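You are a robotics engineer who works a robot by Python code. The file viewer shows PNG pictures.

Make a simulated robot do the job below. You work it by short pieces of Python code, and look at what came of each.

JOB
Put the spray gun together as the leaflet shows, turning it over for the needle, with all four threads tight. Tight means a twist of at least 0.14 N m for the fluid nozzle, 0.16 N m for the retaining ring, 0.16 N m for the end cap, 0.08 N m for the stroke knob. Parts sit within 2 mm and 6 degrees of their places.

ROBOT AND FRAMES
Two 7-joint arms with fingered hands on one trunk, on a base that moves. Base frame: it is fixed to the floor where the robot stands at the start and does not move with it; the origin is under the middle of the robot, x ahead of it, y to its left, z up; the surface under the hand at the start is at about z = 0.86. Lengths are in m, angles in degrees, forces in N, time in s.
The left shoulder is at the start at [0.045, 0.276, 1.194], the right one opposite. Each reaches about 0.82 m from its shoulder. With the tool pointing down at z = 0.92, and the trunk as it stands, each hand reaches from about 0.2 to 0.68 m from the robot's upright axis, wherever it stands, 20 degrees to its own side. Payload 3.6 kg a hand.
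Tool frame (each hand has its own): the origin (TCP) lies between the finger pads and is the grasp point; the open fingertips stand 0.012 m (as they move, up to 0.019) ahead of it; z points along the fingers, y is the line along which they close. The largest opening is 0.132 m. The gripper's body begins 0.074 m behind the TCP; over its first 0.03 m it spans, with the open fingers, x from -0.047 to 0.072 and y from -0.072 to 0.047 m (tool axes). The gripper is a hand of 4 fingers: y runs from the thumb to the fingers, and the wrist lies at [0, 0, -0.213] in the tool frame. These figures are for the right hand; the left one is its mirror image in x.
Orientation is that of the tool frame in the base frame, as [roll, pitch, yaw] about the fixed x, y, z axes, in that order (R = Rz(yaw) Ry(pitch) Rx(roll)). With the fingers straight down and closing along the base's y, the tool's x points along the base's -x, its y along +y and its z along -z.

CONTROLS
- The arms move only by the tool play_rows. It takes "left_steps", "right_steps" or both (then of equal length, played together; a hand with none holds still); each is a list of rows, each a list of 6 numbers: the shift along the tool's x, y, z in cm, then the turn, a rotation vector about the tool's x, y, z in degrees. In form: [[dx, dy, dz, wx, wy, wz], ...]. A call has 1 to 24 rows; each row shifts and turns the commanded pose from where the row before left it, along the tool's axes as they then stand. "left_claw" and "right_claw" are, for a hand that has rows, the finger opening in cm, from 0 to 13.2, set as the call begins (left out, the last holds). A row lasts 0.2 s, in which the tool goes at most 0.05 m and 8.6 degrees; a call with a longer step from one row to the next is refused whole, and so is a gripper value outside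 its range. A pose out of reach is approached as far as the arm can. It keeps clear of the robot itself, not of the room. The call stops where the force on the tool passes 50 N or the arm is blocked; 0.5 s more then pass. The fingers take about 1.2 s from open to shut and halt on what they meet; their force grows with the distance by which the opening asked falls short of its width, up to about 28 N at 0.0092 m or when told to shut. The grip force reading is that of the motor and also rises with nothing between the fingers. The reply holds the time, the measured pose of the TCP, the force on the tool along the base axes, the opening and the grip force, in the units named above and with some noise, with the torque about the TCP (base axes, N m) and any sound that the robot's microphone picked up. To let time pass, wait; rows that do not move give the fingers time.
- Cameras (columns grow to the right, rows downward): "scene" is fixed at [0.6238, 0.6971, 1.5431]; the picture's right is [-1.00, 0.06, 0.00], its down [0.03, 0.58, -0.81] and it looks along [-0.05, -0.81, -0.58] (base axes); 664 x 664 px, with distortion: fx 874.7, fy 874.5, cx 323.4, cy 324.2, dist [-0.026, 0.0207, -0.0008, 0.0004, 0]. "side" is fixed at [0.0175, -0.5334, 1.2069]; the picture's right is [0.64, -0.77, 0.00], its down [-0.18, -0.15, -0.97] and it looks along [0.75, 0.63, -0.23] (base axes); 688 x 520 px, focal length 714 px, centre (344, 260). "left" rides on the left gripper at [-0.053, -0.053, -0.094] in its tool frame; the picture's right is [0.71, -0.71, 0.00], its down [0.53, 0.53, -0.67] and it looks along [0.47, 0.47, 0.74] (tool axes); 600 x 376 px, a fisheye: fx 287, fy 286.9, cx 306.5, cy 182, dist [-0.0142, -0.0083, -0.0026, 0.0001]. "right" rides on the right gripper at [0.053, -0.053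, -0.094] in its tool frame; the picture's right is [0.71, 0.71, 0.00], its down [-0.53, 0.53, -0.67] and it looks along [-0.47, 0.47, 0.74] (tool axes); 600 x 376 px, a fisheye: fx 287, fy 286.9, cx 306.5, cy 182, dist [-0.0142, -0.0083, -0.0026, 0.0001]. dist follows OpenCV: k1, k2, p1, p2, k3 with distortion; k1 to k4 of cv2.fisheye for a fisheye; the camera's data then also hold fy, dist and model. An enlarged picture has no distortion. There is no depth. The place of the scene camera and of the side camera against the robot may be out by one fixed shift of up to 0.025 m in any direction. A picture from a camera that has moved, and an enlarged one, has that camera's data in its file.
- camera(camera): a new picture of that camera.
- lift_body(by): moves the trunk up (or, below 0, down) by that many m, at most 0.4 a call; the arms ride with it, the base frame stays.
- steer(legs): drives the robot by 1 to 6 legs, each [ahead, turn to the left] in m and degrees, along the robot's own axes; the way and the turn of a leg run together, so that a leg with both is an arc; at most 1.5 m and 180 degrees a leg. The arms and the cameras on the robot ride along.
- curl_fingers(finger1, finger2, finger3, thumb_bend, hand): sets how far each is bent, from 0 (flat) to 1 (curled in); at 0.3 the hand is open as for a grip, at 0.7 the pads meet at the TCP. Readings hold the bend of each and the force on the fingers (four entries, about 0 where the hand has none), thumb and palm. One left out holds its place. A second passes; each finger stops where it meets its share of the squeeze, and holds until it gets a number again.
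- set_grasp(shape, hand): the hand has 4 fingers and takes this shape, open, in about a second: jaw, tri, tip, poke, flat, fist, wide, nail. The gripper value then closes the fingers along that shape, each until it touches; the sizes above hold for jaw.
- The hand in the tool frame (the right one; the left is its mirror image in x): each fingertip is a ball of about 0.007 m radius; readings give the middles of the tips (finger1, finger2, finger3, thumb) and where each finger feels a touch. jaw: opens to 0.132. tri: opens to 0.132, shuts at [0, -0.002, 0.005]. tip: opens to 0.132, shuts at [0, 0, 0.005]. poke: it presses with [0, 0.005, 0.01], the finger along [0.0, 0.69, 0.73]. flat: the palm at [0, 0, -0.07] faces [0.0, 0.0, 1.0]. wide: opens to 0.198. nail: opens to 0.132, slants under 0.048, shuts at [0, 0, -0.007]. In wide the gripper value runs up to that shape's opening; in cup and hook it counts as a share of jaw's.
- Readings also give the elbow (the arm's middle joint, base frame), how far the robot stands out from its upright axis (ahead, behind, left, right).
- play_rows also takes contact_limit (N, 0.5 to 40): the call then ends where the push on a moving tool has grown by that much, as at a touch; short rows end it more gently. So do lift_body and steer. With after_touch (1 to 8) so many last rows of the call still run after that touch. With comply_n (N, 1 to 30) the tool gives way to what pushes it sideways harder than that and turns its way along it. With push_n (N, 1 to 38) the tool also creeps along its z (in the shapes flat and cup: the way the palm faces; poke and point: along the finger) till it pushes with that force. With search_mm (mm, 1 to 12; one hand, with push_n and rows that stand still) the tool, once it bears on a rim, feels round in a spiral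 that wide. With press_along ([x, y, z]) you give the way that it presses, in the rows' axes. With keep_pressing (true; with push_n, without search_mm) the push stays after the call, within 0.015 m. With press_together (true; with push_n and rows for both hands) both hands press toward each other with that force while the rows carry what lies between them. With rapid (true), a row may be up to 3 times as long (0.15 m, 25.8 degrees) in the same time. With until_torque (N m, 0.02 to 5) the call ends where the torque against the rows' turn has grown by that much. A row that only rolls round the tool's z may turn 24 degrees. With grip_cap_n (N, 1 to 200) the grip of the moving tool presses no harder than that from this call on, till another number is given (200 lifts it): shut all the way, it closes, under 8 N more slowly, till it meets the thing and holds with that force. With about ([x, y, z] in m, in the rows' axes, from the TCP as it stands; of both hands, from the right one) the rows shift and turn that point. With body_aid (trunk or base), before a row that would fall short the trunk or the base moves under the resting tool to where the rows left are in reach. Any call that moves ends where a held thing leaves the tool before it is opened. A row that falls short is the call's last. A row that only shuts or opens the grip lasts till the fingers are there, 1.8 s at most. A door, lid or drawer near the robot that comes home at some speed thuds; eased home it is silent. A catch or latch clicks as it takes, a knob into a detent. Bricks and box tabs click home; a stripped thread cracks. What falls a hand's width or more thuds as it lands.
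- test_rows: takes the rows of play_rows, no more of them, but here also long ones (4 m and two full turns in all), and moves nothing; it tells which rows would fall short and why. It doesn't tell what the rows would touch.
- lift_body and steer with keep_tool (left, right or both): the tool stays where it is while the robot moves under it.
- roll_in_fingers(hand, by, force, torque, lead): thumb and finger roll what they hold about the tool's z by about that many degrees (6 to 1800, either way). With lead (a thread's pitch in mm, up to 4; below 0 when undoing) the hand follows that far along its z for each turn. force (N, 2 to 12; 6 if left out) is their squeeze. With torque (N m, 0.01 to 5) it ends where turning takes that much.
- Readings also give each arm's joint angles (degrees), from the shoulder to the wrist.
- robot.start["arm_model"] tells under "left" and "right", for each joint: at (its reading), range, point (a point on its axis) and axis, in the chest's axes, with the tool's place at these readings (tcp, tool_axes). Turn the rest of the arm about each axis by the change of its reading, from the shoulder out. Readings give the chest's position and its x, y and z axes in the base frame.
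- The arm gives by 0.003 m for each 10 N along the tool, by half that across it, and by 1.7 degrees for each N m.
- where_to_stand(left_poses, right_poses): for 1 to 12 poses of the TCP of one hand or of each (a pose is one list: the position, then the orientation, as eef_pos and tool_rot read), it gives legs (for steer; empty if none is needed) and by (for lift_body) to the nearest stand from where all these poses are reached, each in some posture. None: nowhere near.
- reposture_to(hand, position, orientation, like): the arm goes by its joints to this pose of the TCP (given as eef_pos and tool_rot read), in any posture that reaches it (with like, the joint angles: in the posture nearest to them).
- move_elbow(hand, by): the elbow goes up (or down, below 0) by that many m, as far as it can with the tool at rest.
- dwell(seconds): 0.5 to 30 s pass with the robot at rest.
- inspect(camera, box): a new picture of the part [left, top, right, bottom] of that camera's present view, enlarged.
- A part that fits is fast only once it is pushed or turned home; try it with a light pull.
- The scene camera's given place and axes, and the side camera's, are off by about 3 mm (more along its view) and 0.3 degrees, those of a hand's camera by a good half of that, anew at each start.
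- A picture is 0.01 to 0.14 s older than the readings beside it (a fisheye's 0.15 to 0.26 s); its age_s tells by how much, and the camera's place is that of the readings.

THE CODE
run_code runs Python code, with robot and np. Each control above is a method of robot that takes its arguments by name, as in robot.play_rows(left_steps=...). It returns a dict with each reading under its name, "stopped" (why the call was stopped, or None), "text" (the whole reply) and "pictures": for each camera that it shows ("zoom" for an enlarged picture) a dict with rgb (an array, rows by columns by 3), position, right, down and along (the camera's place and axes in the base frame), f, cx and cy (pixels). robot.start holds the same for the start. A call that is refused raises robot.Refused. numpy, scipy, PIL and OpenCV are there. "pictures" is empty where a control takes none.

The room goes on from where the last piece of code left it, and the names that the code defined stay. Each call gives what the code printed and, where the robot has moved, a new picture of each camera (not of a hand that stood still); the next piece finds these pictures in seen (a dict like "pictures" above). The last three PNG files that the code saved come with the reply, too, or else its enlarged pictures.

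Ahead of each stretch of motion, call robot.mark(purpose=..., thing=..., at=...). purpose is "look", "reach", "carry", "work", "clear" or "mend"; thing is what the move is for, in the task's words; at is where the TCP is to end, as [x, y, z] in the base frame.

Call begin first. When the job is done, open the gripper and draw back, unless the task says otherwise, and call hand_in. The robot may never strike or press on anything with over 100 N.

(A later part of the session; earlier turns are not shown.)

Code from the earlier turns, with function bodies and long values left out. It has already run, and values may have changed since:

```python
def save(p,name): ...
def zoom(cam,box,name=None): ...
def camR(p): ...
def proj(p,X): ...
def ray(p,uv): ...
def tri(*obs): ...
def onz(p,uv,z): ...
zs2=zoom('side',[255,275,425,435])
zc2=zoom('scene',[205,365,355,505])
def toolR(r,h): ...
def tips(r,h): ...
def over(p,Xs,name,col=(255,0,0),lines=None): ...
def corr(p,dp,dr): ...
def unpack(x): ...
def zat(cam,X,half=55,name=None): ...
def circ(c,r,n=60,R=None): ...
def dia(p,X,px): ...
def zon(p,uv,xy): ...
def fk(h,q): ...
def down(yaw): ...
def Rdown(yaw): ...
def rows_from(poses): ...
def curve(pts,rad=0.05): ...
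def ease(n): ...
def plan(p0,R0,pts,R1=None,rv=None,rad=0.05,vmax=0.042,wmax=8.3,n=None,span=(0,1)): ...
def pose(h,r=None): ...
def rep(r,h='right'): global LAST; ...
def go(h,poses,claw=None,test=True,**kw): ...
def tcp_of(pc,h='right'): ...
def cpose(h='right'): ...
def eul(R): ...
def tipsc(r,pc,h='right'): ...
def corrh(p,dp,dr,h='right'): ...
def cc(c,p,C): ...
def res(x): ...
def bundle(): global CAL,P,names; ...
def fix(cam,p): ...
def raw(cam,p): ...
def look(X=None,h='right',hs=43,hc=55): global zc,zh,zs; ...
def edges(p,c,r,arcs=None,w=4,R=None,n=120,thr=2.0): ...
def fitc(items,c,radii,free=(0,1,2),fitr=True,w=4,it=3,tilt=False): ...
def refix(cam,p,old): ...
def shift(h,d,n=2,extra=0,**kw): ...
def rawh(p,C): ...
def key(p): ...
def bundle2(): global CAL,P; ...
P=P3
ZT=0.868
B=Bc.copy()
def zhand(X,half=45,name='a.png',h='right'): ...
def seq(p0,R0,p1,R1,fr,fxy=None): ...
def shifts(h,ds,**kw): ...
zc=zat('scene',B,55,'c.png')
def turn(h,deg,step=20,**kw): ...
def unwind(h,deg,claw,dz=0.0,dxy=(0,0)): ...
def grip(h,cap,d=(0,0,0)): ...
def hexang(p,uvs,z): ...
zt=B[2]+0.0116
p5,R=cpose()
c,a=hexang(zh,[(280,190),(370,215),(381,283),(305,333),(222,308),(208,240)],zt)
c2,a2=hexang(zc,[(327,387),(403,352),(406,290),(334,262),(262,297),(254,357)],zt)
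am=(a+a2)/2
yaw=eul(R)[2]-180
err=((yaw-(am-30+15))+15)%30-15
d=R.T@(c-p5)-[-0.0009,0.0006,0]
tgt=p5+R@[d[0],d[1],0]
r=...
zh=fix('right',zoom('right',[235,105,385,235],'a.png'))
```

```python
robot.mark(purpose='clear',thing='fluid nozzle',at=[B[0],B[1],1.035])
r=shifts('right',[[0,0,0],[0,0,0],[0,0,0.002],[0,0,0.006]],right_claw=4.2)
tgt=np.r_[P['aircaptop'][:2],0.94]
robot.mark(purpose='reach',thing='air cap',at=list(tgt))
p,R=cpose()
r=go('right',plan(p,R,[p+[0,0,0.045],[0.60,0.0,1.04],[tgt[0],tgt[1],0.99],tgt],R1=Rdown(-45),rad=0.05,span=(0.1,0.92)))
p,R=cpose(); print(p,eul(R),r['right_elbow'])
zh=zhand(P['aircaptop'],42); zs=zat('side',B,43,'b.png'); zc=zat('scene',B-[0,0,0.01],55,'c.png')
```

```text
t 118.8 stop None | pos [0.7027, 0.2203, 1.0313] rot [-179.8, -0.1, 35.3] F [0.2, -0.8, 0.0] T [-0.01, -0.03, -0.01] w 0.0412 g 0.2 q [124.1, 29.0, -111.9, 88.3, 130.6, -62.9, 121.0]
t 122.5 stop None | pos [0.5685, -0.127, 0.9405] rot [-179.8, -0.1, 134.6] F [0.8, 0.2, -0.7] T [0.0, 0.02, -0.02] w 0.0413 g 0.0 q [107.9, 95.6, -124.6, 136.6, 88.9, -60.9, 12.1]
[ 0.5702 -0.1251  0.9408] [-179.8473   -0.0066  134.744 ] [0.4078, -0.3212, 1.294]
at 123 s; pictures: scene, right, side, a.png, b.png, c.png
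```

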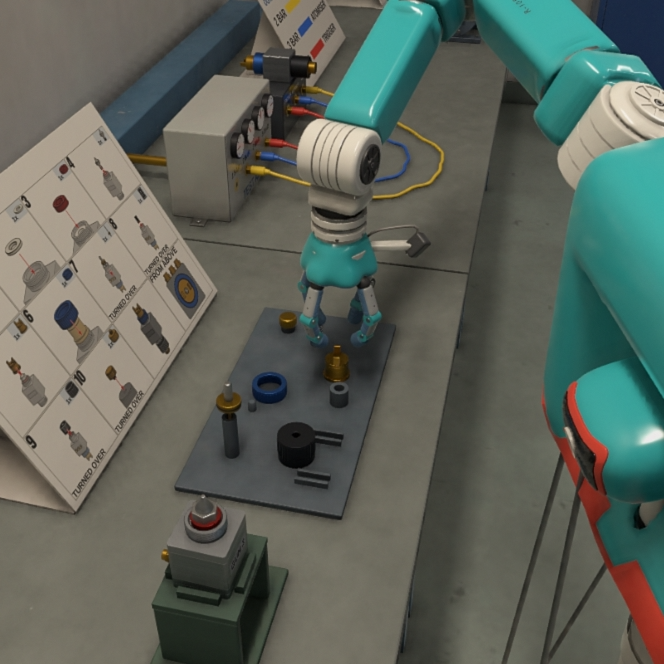

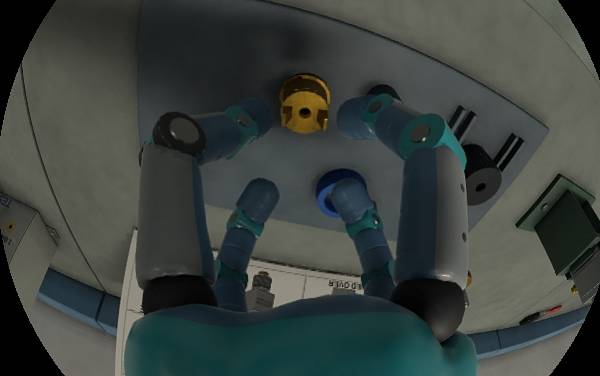

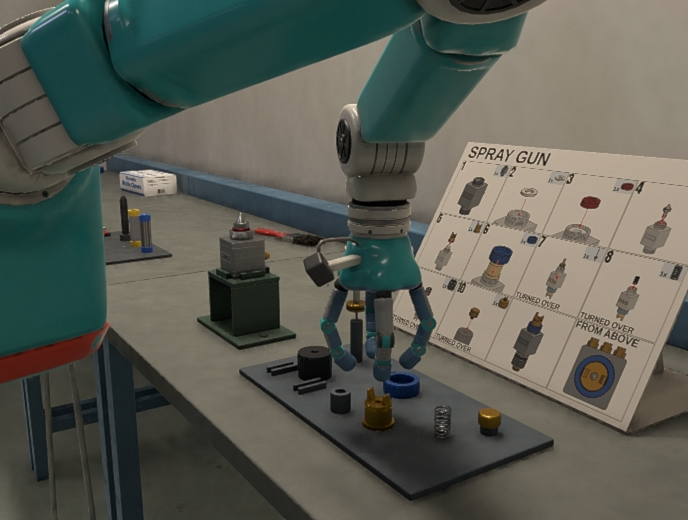

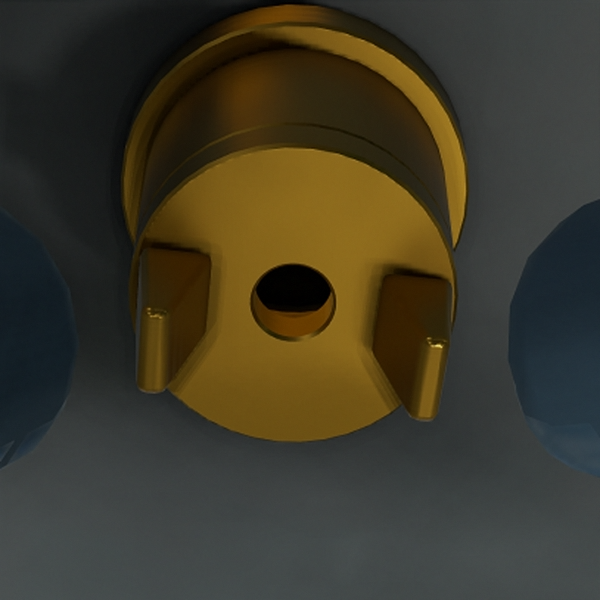

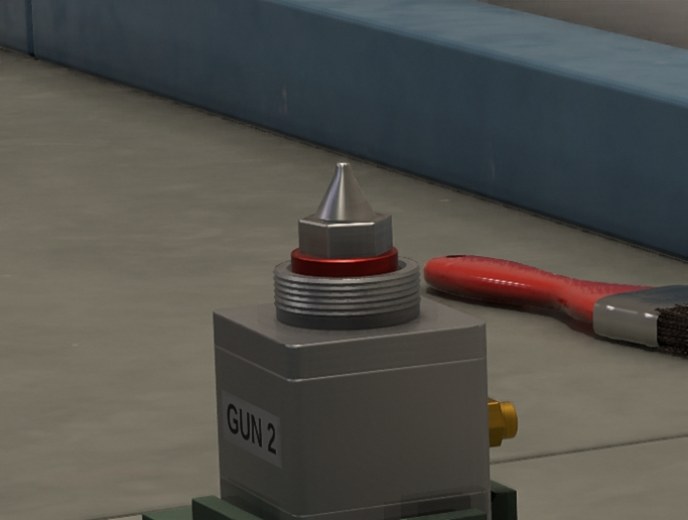

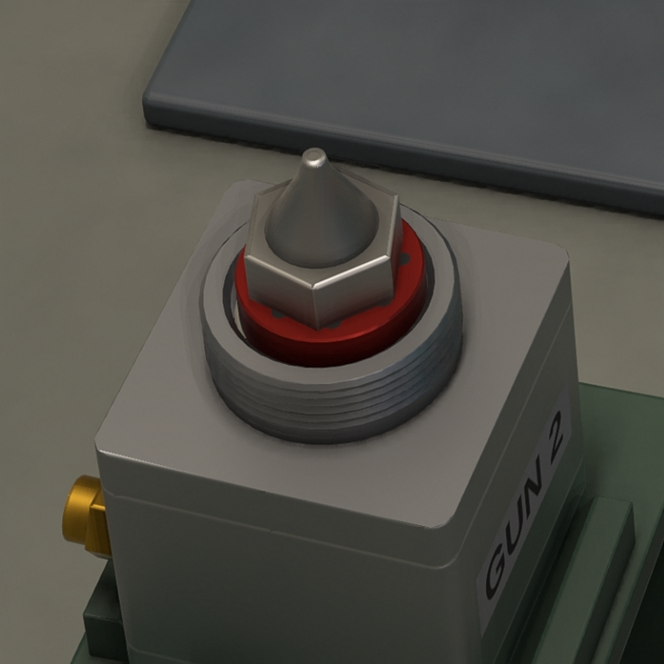

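```python
def ang(p,a,b,z):
    d=onz(p,b,z)-onz(p,a,z); return np.degrees(np.arctan2(d[1],d[0]))
zb=B[2]-0.0117
print('body',ang(zc,(432,528),(103,452),zb),ang(zc,(568,265),(452,512),zb))
Xn,e=tri((zs,(342,164)),(zc,(314,156))); print('nozzle tip',(Xn-B)*1000,e)
print('horns',ang(zh,(153,352),(431,381),0.905),ang(zh,(150,392),(426,421),0.905),ang(zh,(144,245),(452,278),0.8934))
X,rr=fitc([(zh,0,0,[(215,325),(50,130)])],onz(zh,(293,302),0.8934),[0.0141],free=(0,1),w=6); print((X-P['aircaptop'])*1000)
c=(X+P['aircaptop'])/2
tgt=np.r_[c[:2],0.8890]
robot.mark(purpose='reach',thing='air cap',at=list(tgt))
r=go('right',seq(p,R,tgt,Rdown(-45),[0.15,0.4,0.65,0.85,0.96,1.0])); print(r['right_fingertips'],r['right_finger forces'])
p,R=cpose(); print(p,eul(R)); look(P['aircaptop']-[0,0,0.01],hs=50)
```

```text
body -19.427224479354702 70.45718764920855
nozzle tip [-0.236  -0.0298 24.3047] [0.19, 0.19]
horns 83.36573077882095 83.21544007628 83.44259078420494
fit [ 569.73 -125.97  893.4 ] dia [27.01] n [52] med 0.19 
[-1.4888 -0.8615 -0.0057]
t 124.2 stop None | pos [0.5691, -0.1271, 0.8895] rot [180.0, 0.4, 135.1] F [0.9, 0.1, 0.0] T [0.02, 0.03, -0.01] w 0.0413 g 0.0 q [97.3, 90.8, -123.7, 134.6, 79.6, -54.1, 16.7]
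[[0.0277, 0.0008, 0.0049], [0.0002, 0.028, 0.0054], [-0.0287, 0.0, 0.0044], [0.0, -0.0277, 0.005]] [0.0, 0.0, 0.0, 0.1, 0.0, 0.0]
[ 0.5706 -0.1252  0.8896] [179.9042   0.3296 135.2067]
at 124 s; pictures: scene, right, side, a.png, b.png, c.png
```

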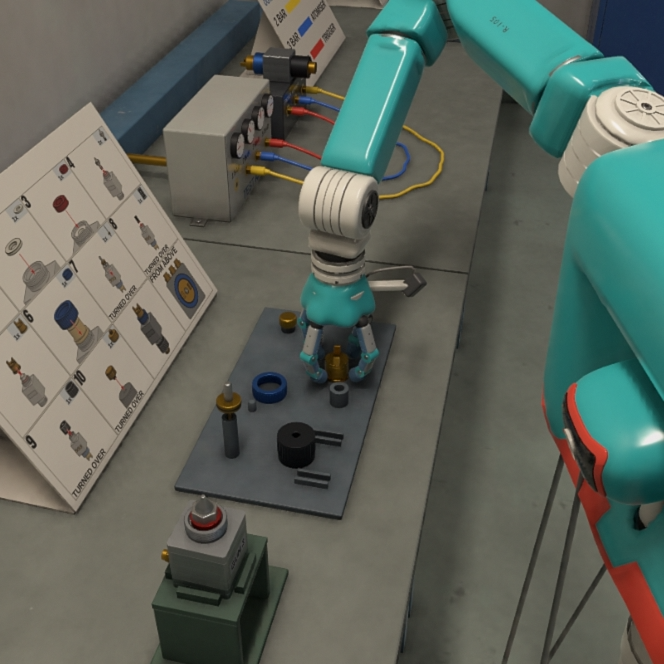

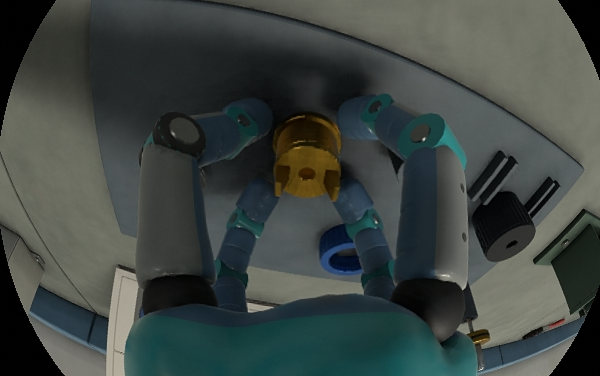

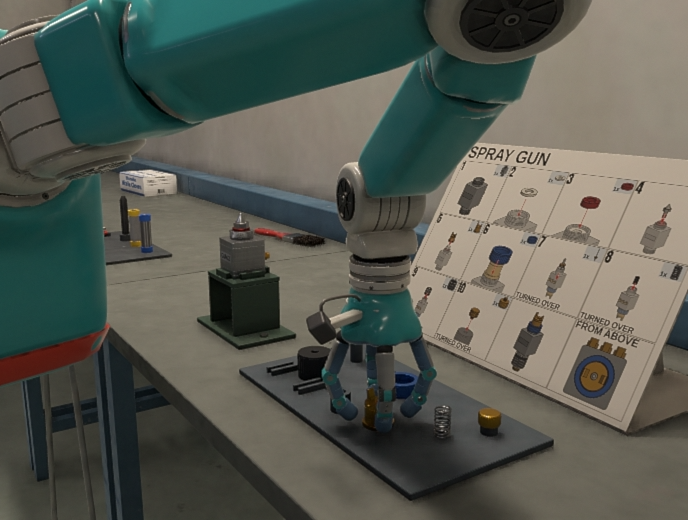

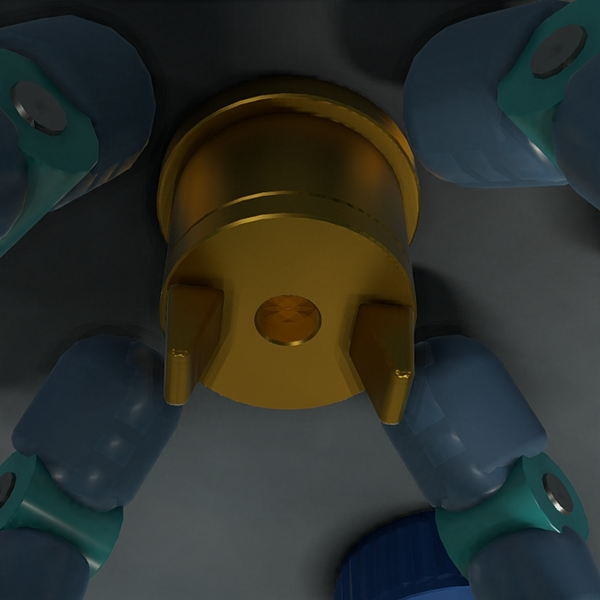

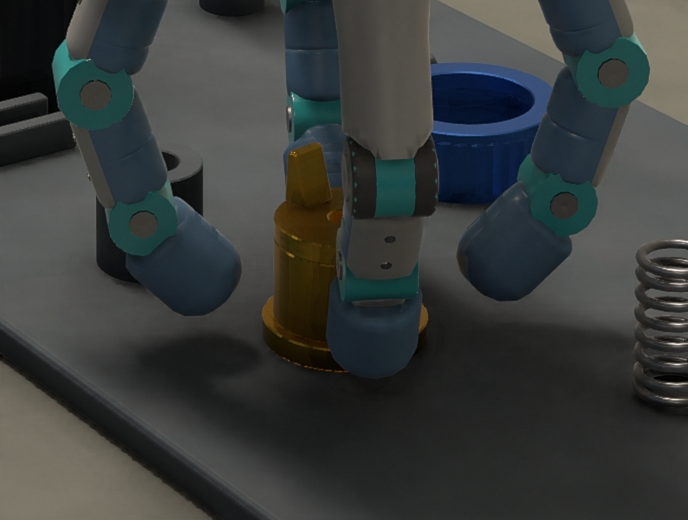

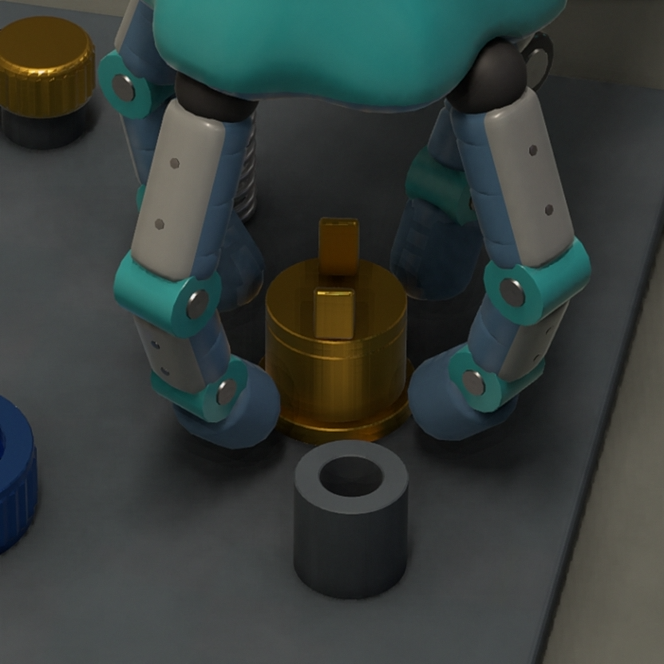

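```python
r=grip('right',8,(0.0004,0.0004,0.0005))
p,R=cpose(); zh=fix('right',zoom('right',[235,105,385,235],'a.png')); zh_ac=zh; print(p,eul(R))
R1=Rdown(-57); tgt=B+[0,0,0.0135+(p[2]-ZT)]
robot.mark(purpose='carry',thing='air cap',at=list(tgt))
r=go('right',plan(p,R,[[p[0],p[1],0.98],[0.63,0.08,1.09],[tgt[0],tgt[1],1.10],tgt],R1=R1,rad=0.045,vmax=0.038,span=(0.1,0.9)))
print(r['right_fingertips'],r['right_finger forces']); p,R=cpose(); print(p,eul(R))
look(B+[0,0,0.02])
```

```text
t 125.5 stop None | pos [0.5701, -0.1262, 0.8874] rot [180.0, 0.4, 135.1] F [0.8, 0.3, 0.0] T [-0.02, 0.0, -0.01] w 0.0219 g 8.1 q [97.2, 90.5, -123.6, 134.5, 79.5, -54.1, 16.9]
   ff [6.0, 6.9, 5.8, 0.0, 7.8, 0.0] [[0.0181, 0.0, 0.0054], [-0.0003, 0.0183, 0.0053], [-0.0176, 0.0001, 0.0053], [0.0005, -0.0169, 0.0055]]
[ 0.5712 -0.1247  0.8886] [179.9908   0.3239 135.1946]
t 129.2 stop None | pos [0.7024, 0.2202, 1.0439] rot [-179.7, 0.1, 123.3] F [1.3, 0.0, 0.5] T [-0.02, -0.02, -0.03] w 0.0213 g 8.1 q [117.8, 31.0, -102.2, 87.7, 122.3, -70.2, 37.5]
[[0.0181, 0.0, 0.0054], [-0.0003, 0.0183, 0.0053], [-0.0176, 0.0001, 0.0053], [0.0005, -0.0169, 0.0055]] [6.2, 7.5, 6.5, 0.1, 8.0, 0.0]
[0.7025 0.2205 1.0435] [-179.7159    0.0082  123.212 ]
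at 129 s; pictures: scene, right, side, a.png, b.png, c.png
```

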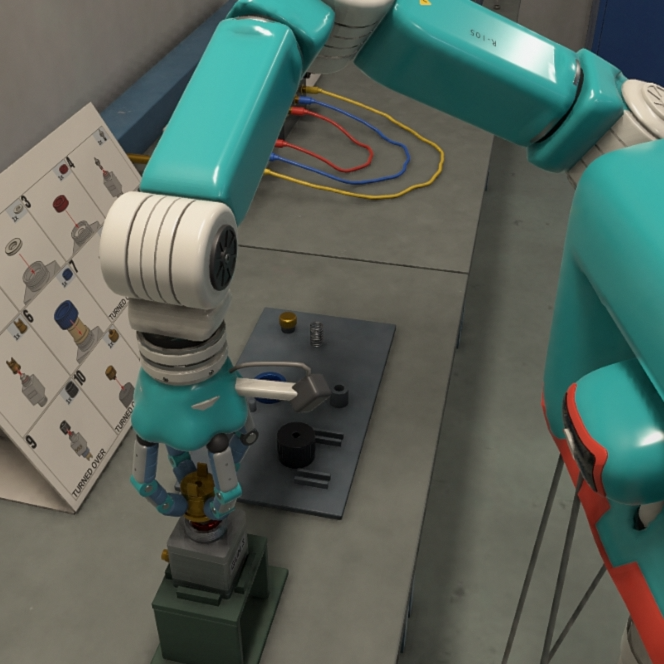

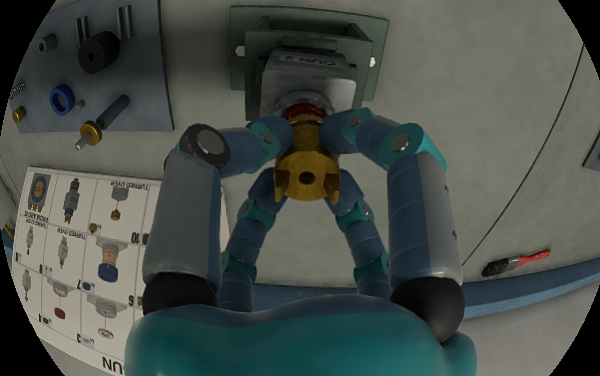

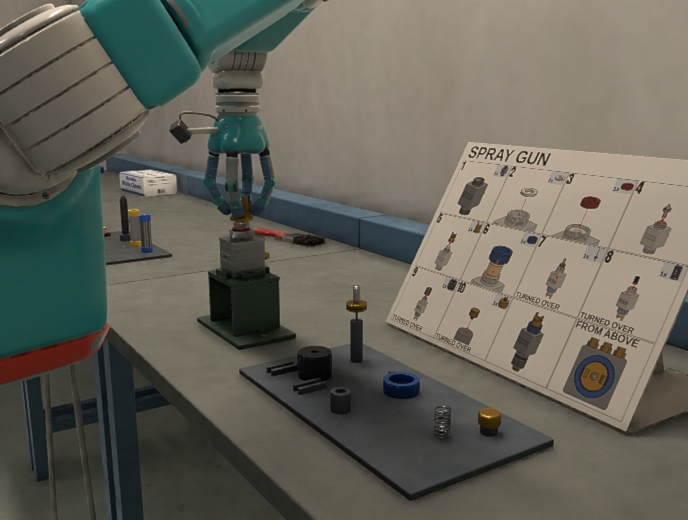

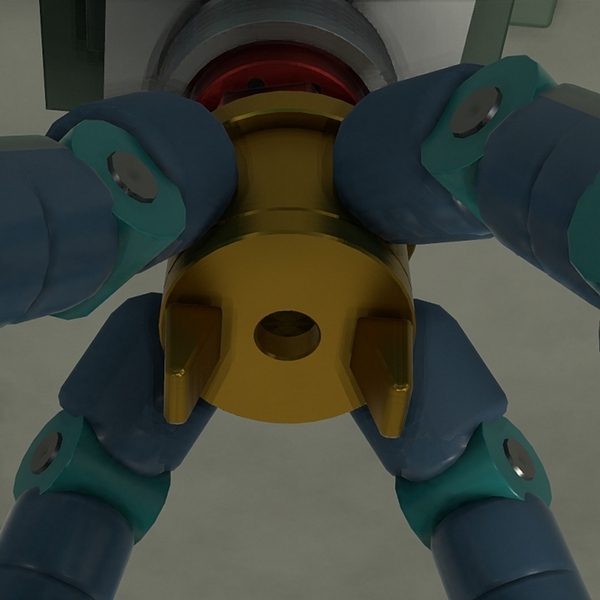

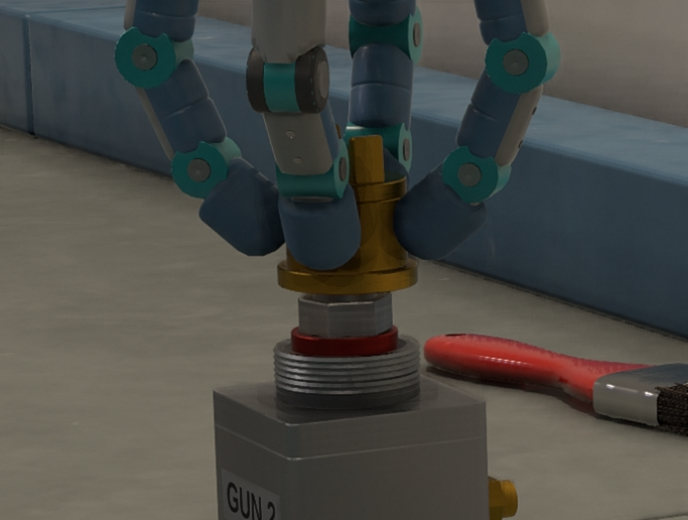

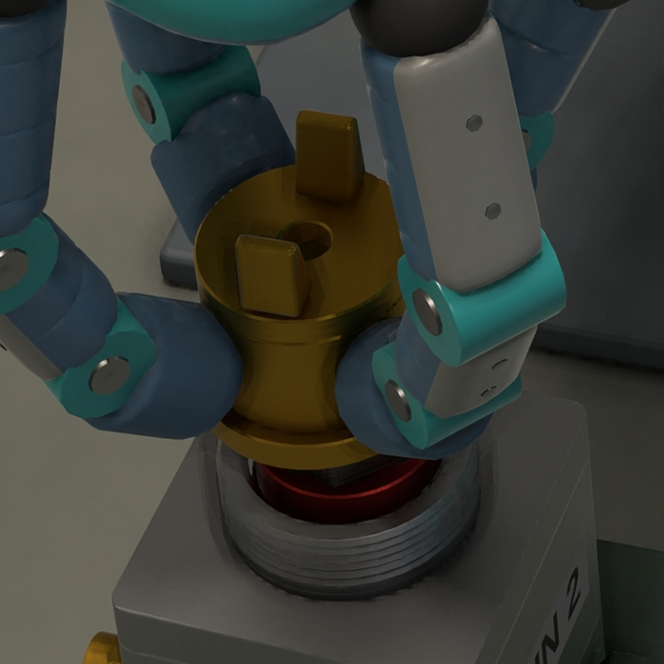

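```python
Xf,rf=fitc([(zs,0,0,[(5,175)]),(zc,0,0,[(65,150)])],B+[0,0,0.0148],[0.0163],w=8); print((Xf-B)*1000)
Xt,rt=fitc([(zc,0,0,[(150,260)]),(zc,1,0,[(280,90)]),(zs,0,0,[(350,60)])],Xf+[0,0,0.0254],[0.0140,0.0037],w=6); print((Xt-B)*1000)
over(zs,[Xf,Xt],'b.png',lines=[circ(Xf,rf[0]),circ(Xt,rt[0])]); over(zc,[Xf,Xt],'c.png',lines=[circ(Xf,rf[0]),circ(Xt,rt[0]),circ(Xt,rt[1])])
print('horns',ang(zc,(326,114),(268,240),Xt[2]+0.0115),ang(zh,(177,424),(391,437),Xt[2]+0.0115))
```

```text
fit [ 705.33  222.99 1022.93] dia [30.59] n [40, 18] med 0.21 
[ 2.1383  1.8648 14.2587]
fit [ 705.16  222.54 1047.88] dia [27.79  6.52] n [38, 58, 33] med 0.28 
[ 1.9721  1.4089 39.2123]
horns 74.1938127334999 73.79896729051838
at 129 s; pictures: b.png, c.png
```

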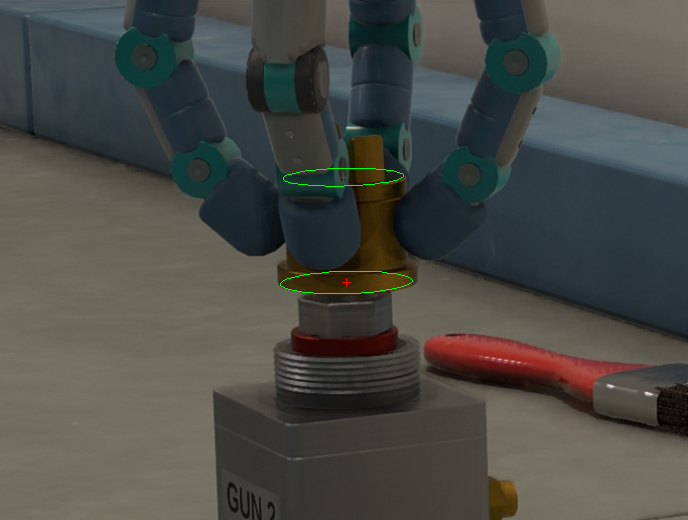

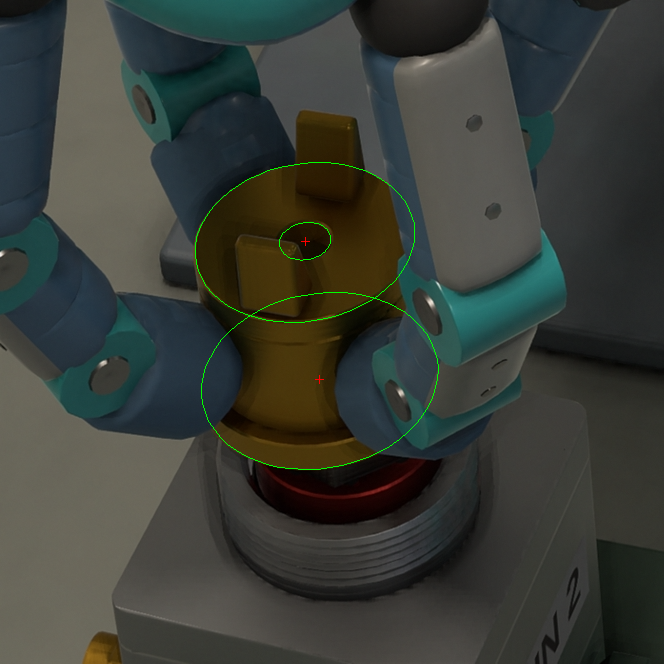

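```python
Xf,rf=fitc([(zs,0,0,[(5,175)]),(zc,0,0,[(65,150)]),(zs,1,0.0018,[(345,15),(165,195)])],B+[0.0015,0.001,0.0145],[0.0159,0.0163],w=5,fitr=False); print((Xf-B)*1000)
Xt,e=tri((zc,(305,241)),(zh,(287,336))); print((Xt-B)*1000,e)
over(zs,[Xf],'b.png',lines=[circ(Xf,0.0159),circ(Xf+[0,0,0.0035],0.0163),circ(Xf+[0,0,0.025],0.0141)]); over(zc,[Xf+[0,0,0.025]],'c.png',lines=[circ(Xf,0.0159),circ(Xf+[0,0,0.0035],0.0163),circ(Xf+[0,0,0.025],0.0141),circ(B,0.017)])
over(zh,[Xf+[0,0,0.025]],'a.png',lines=[circ(Xf,0.0159),circ(Xf+[0,0,0.025],0.0141),circ(B,0.017),circ(B+[0,0,0.0038],0.0125)])
```

```text
fit [ 705.35  222.53 1023.1 ] dia [31.8 32.6] n [42, 25, 45] med 0.31 
[ 2.1544  1.4047 14.4358]
[ 2.6016 -0.5576 37.9745] [0.64, 0.64]
at 129 s; pictures: b.png, c.png, a.png
```

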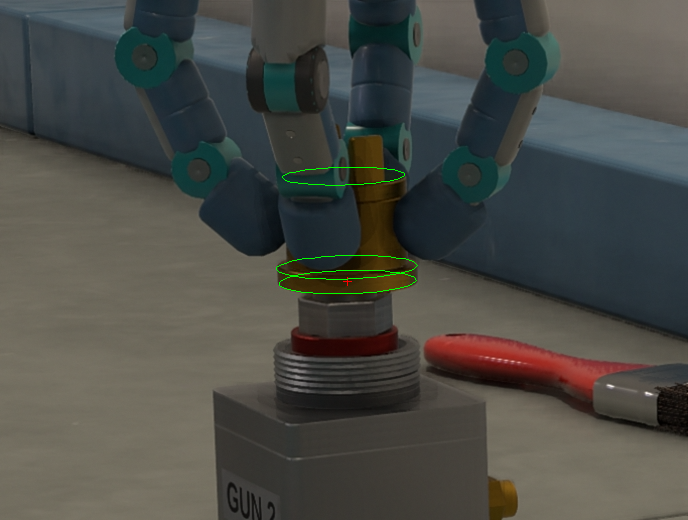

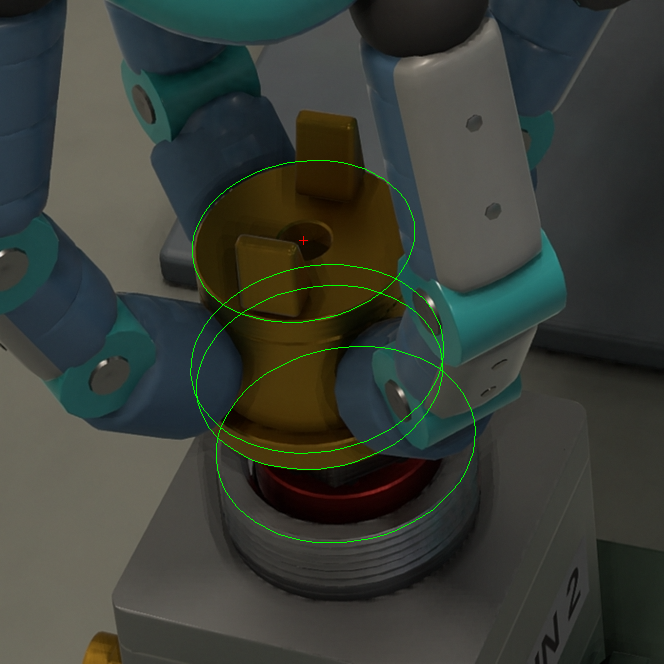

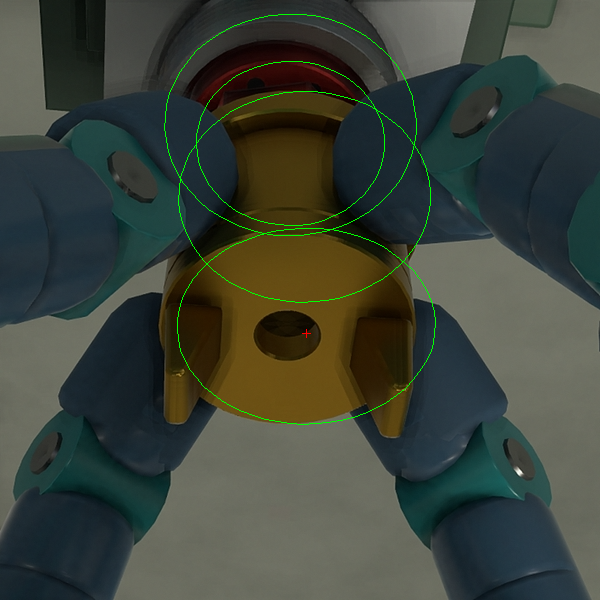

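```python
d=R.T@np.array([-0.0022,-0.0011,-0.001])
robot.mark(purpose='carry',thing='air cap',at=list(p+[-0.0022,-0.0011,-0.0145]))
r=rep(robot.play_rows(right_steps=[[d[0]*100,d[1]*100,d[2]*100,0,0,2.5]]+[[0,0,0.4,0,0,0]]*4,contact_limit=4))
print(r['right_finger forces']); p1,R=cpose(); print(p1,(p1-p)*1000)
look(B+[0,0,0.012])
```

```text
t 131.0 stop stopped in row 5 (right hand): the force on the tool changed by as much as was asked; the commanded pose now lies on the row's line, as far along as the tool got | pos [0.7005, 0.2192, 1.0289] rot [179.9, 0.1, 120.5] F [-0.2, 0.1, 1.4] T [-0.01, 0.0, -0.01] w 0.0208 g 7.5 q [117.0, 30.7, -103.1, 89.2, 120.7, -68.1, 41.6]
[6.0, 7.4, 7.0, 0.1, 7.0, 0.0]
[0.7006 0.2195 1.0288] [ -1.9023  -0.9975 -14.7766]
at 131 s; pictures: scene, right, side, a.png, b.png, c.png
```

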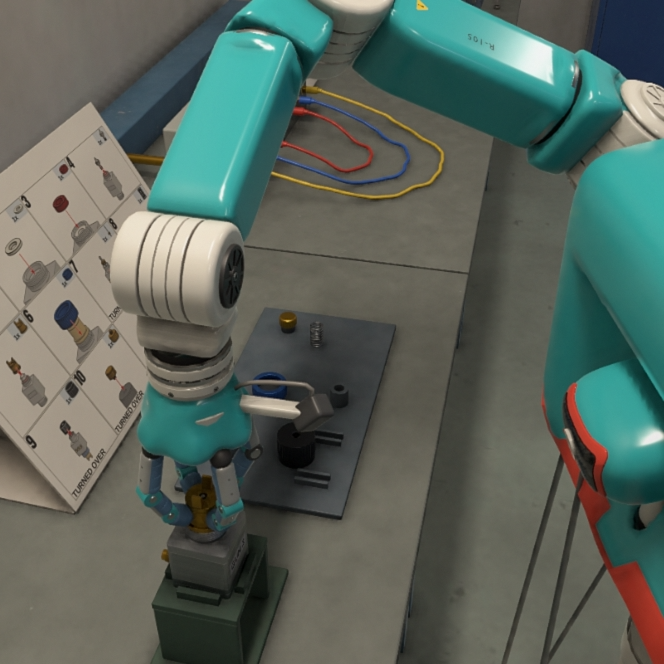

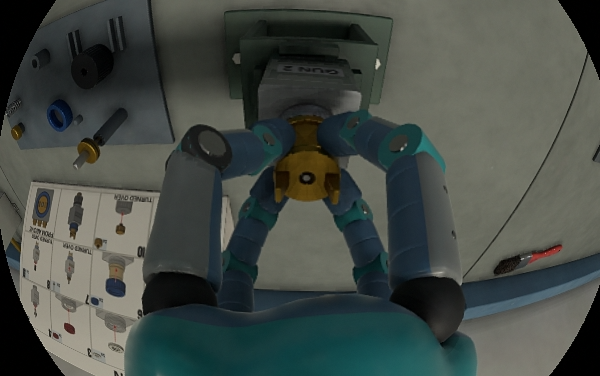

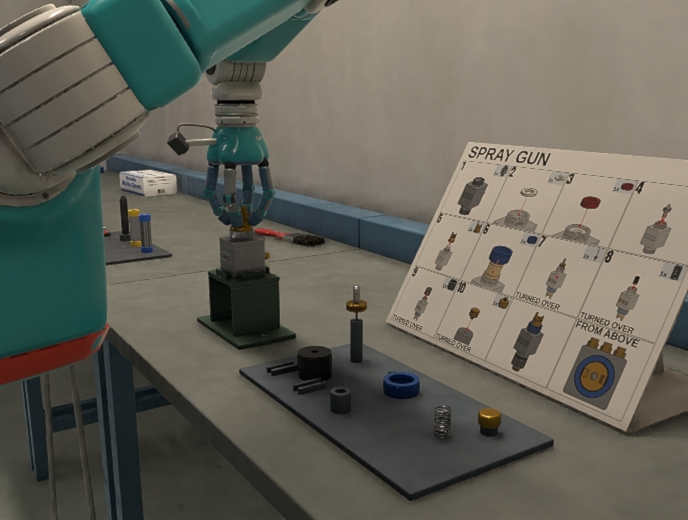

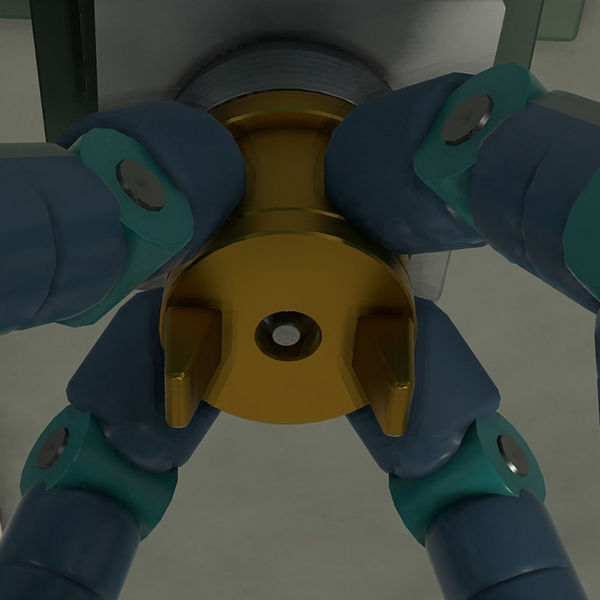

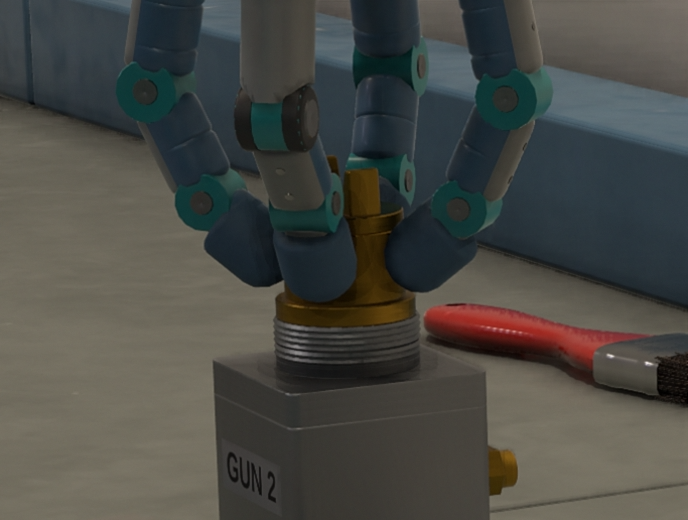

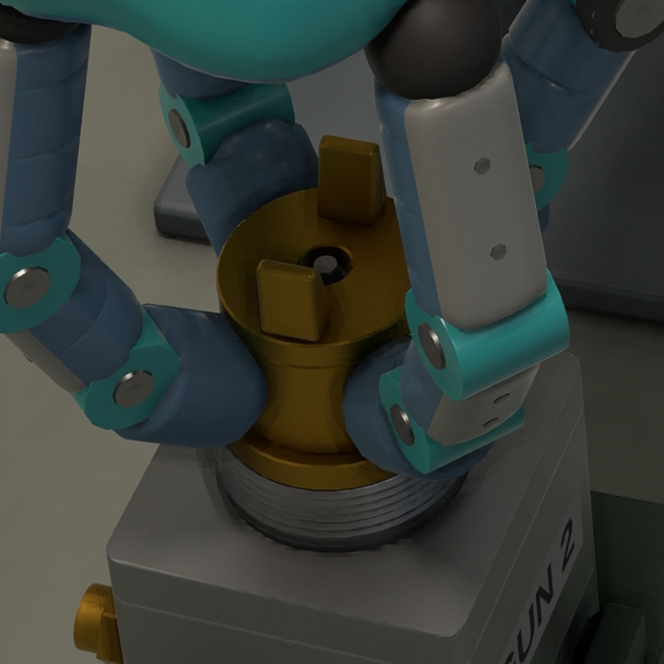

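```python
print('horns',ang(zc,(349,139),(285,263),B[2]+0.0365),ang(zh,(179,427),(394,435),B[2]+0.0365),'body',ang(zc,(443,636),(112,559),zb)+90)
peg,e=tri((fix('scene',zc2),(209,183)),(fix('side',zs2),(513,314))); d=peg-P['ringtop']; print('peg',peg,e,np.hypot(d[0],d[1]),np.degrees(np.arctan2(d[1],d[0])))
robot.mark(purpose='clear',thing='air cap',at=list(p1+[0,0,0.008]))
r=shifts('right',[[0,0,0],[0,0,0],[0,0,0.002],[0,0,0.006]],right_claw=5.2)
tgt=np.r_[P['ringtop'][:2],0.93]
robot.mark(purpose='reach',thing='retaining ring',at=list(tgt))
p,R=cpose()
r=go('right',plan(p,R,[p+[0,0,0.06],[0.645,-0.05,1.06],[tgt[0],tgt[1],0.99],tgt],rv=[0,0,-(105-(eul(R)[2]-180))],rad=0.04,span=(0.03,0.95)))
p,R=cpose(); print(p,eul(R),r['right_elbow'])
zh=zhand(P['ringtop'],55); zs=zat('side',B+[0,0,0.01],43,'b.png'); zc=zat('scene',B+[0,0,0.005],55,'c.png')
```

```text
horns 71.47868592805234 72.85518056636252 body 70.46962127153752
peg [ 0.6726 -0.0683  0.8793] [0.32, 0.32] 0.034343050460580775 53.8880997423532
t 133.3 stop None | pos [0.701, 0.2185, 1.0374] rot [179.9, 0.1, 120.5] F [0.1, -0.1, 0.5] T [0.01, -0.02, -0.01] w 0.0525 g 0.1 q [117.4, 31.2, -102.5, 89.1, 121.2, -69.0, 41.3]
t 138.5 stop None | pos [0.6507, -0.0952, 0.9302] rot [-180.0, 0.2, -74.9] F [-0.7, -0.7, -0.5] T [0.01, -0.01, 0.04] w 0.0525 g 0.1 q [85.0, 82.7, -95.2, 120.9, 92.4, -67.8, -139.7]
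[ 0.6519 -0.0959  0.9304] [-179.9904    0.1619  -74.8613] [0.4742, -0.299, 1.2538]
at 139 s; pictures: scene, right, side, a.png, b.png, c.png
```

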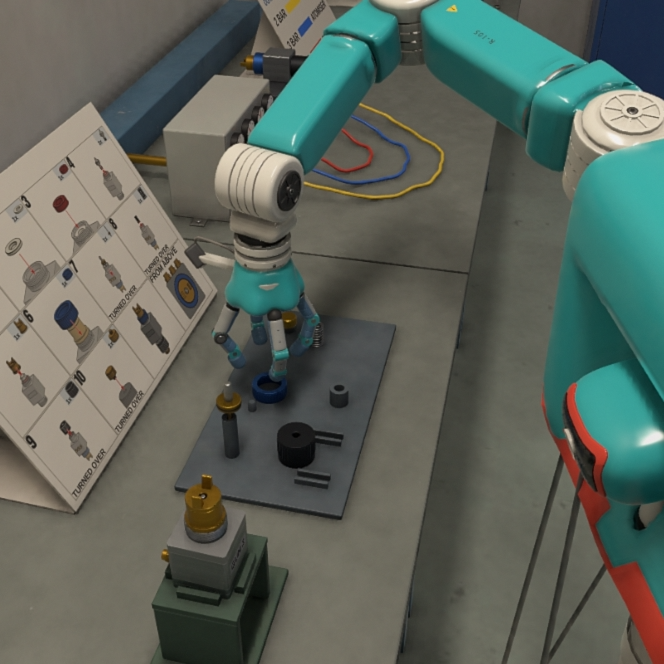

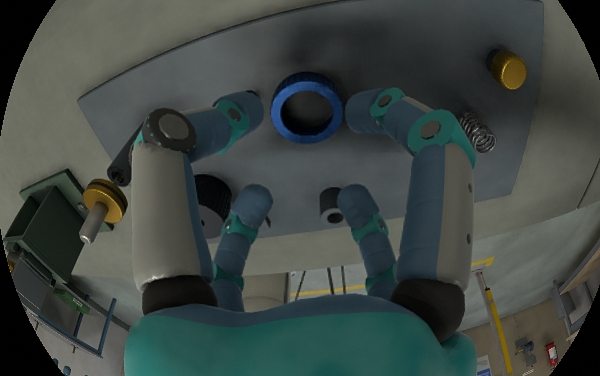

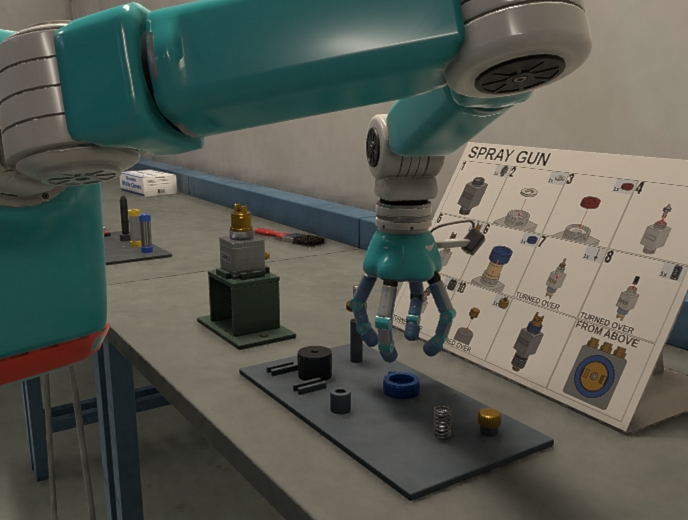

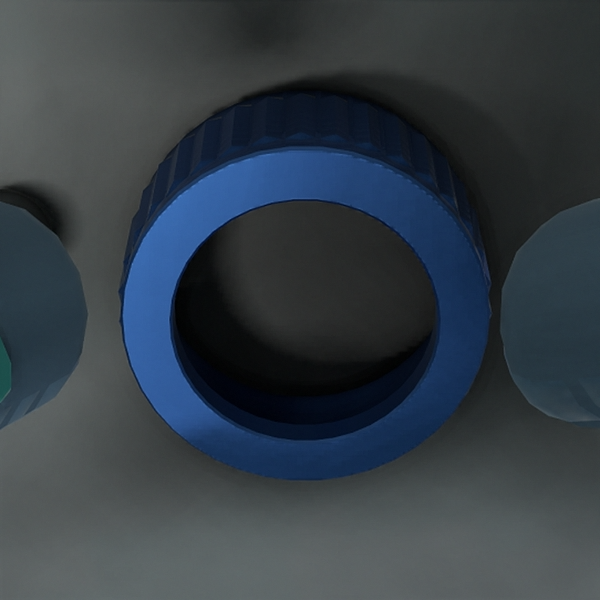

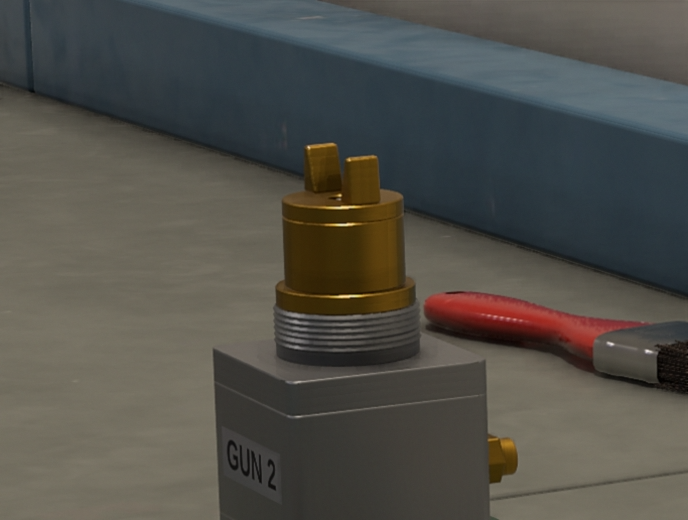

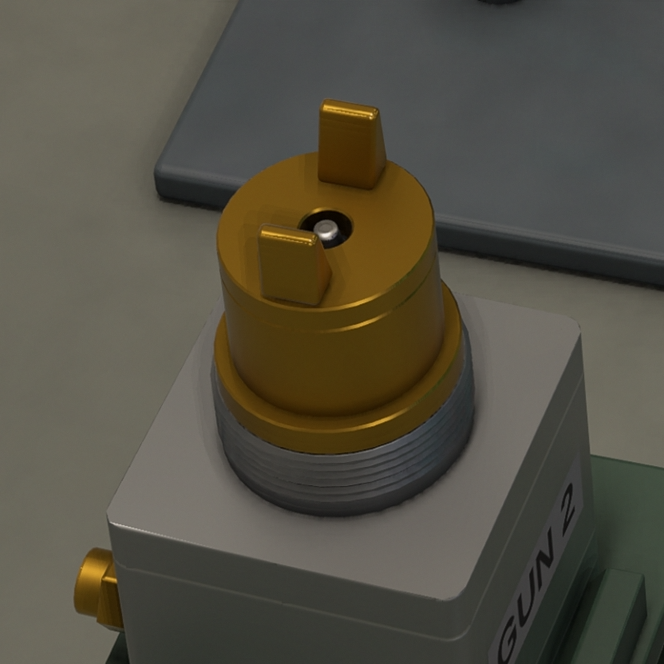

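```python
Ac,ra=fitc([(zc,0,0,[(130,260),(310,350)]),(zs,0,0,[(190,215),(330,355)])],B+[0,0,0.025],[0.0139],w=6); print('aircap top',(Ac-B)*1000)
X,rr=fitc([(zh,0,0,None)],onz(zh,(304,320),P['ringtop'][2]),[0.0148],free=(0,1),w=8); print((X-P['ringtop'])*1000)
c=(X+P['ringtop'])/2
tgt=np.r_[c[:2],0.8818]
robot.mark(purpose='reach',thing='retaining ring',at=list(tgt))
r=go('right',seq(p,R,tgt,Rdown(105),[0.15,0.4,0.65,0.85,0.96,1.0])); print(r['right_fingertips'],r['right_finger forces'])
p,R=cpose(); print(p,eul(R)); look(P['ringtop']-[0,0,0.005],hs=50)
```

```text
fit [ 703.07  221.63 1033.55] dia [28.1] n [58, 17] med 0.21 
aircap top [-0.1185  0.498  24.886 ]
fit [651.81 -96.03 883.95] dia [29.14] n [98] med 0.33 
[-0.5587 -0.0265  0.    ]
t 140.1 stop None | pos [0.6513, -0.0969, 0.8817] rot [-180.0, 0.1, -74.9] F [-0.6, -0.2, 0.4] T [0.04, 0.0, 0.01] w 0.0525 g 0.1 q [81.7, 79.3, -99.6, 119.0, 87.1, -61.9, -138.0]
[[0.0326, 0.0002, 0.0057], [0.0, 0.0331, 0.0047], [-0.0332, 0.0001, 0.0048], [-0.0001, -0.0319, 0.0052]] [0.0, 0.0, 0.0, 0.0, 0.0, 0.2]
[ 0.6518 -0.0959  0.8813] [179.9938   0.1813 -74.9057]
at 140 s; pictures: scene, right, side, a.png, b.png, c.png
```

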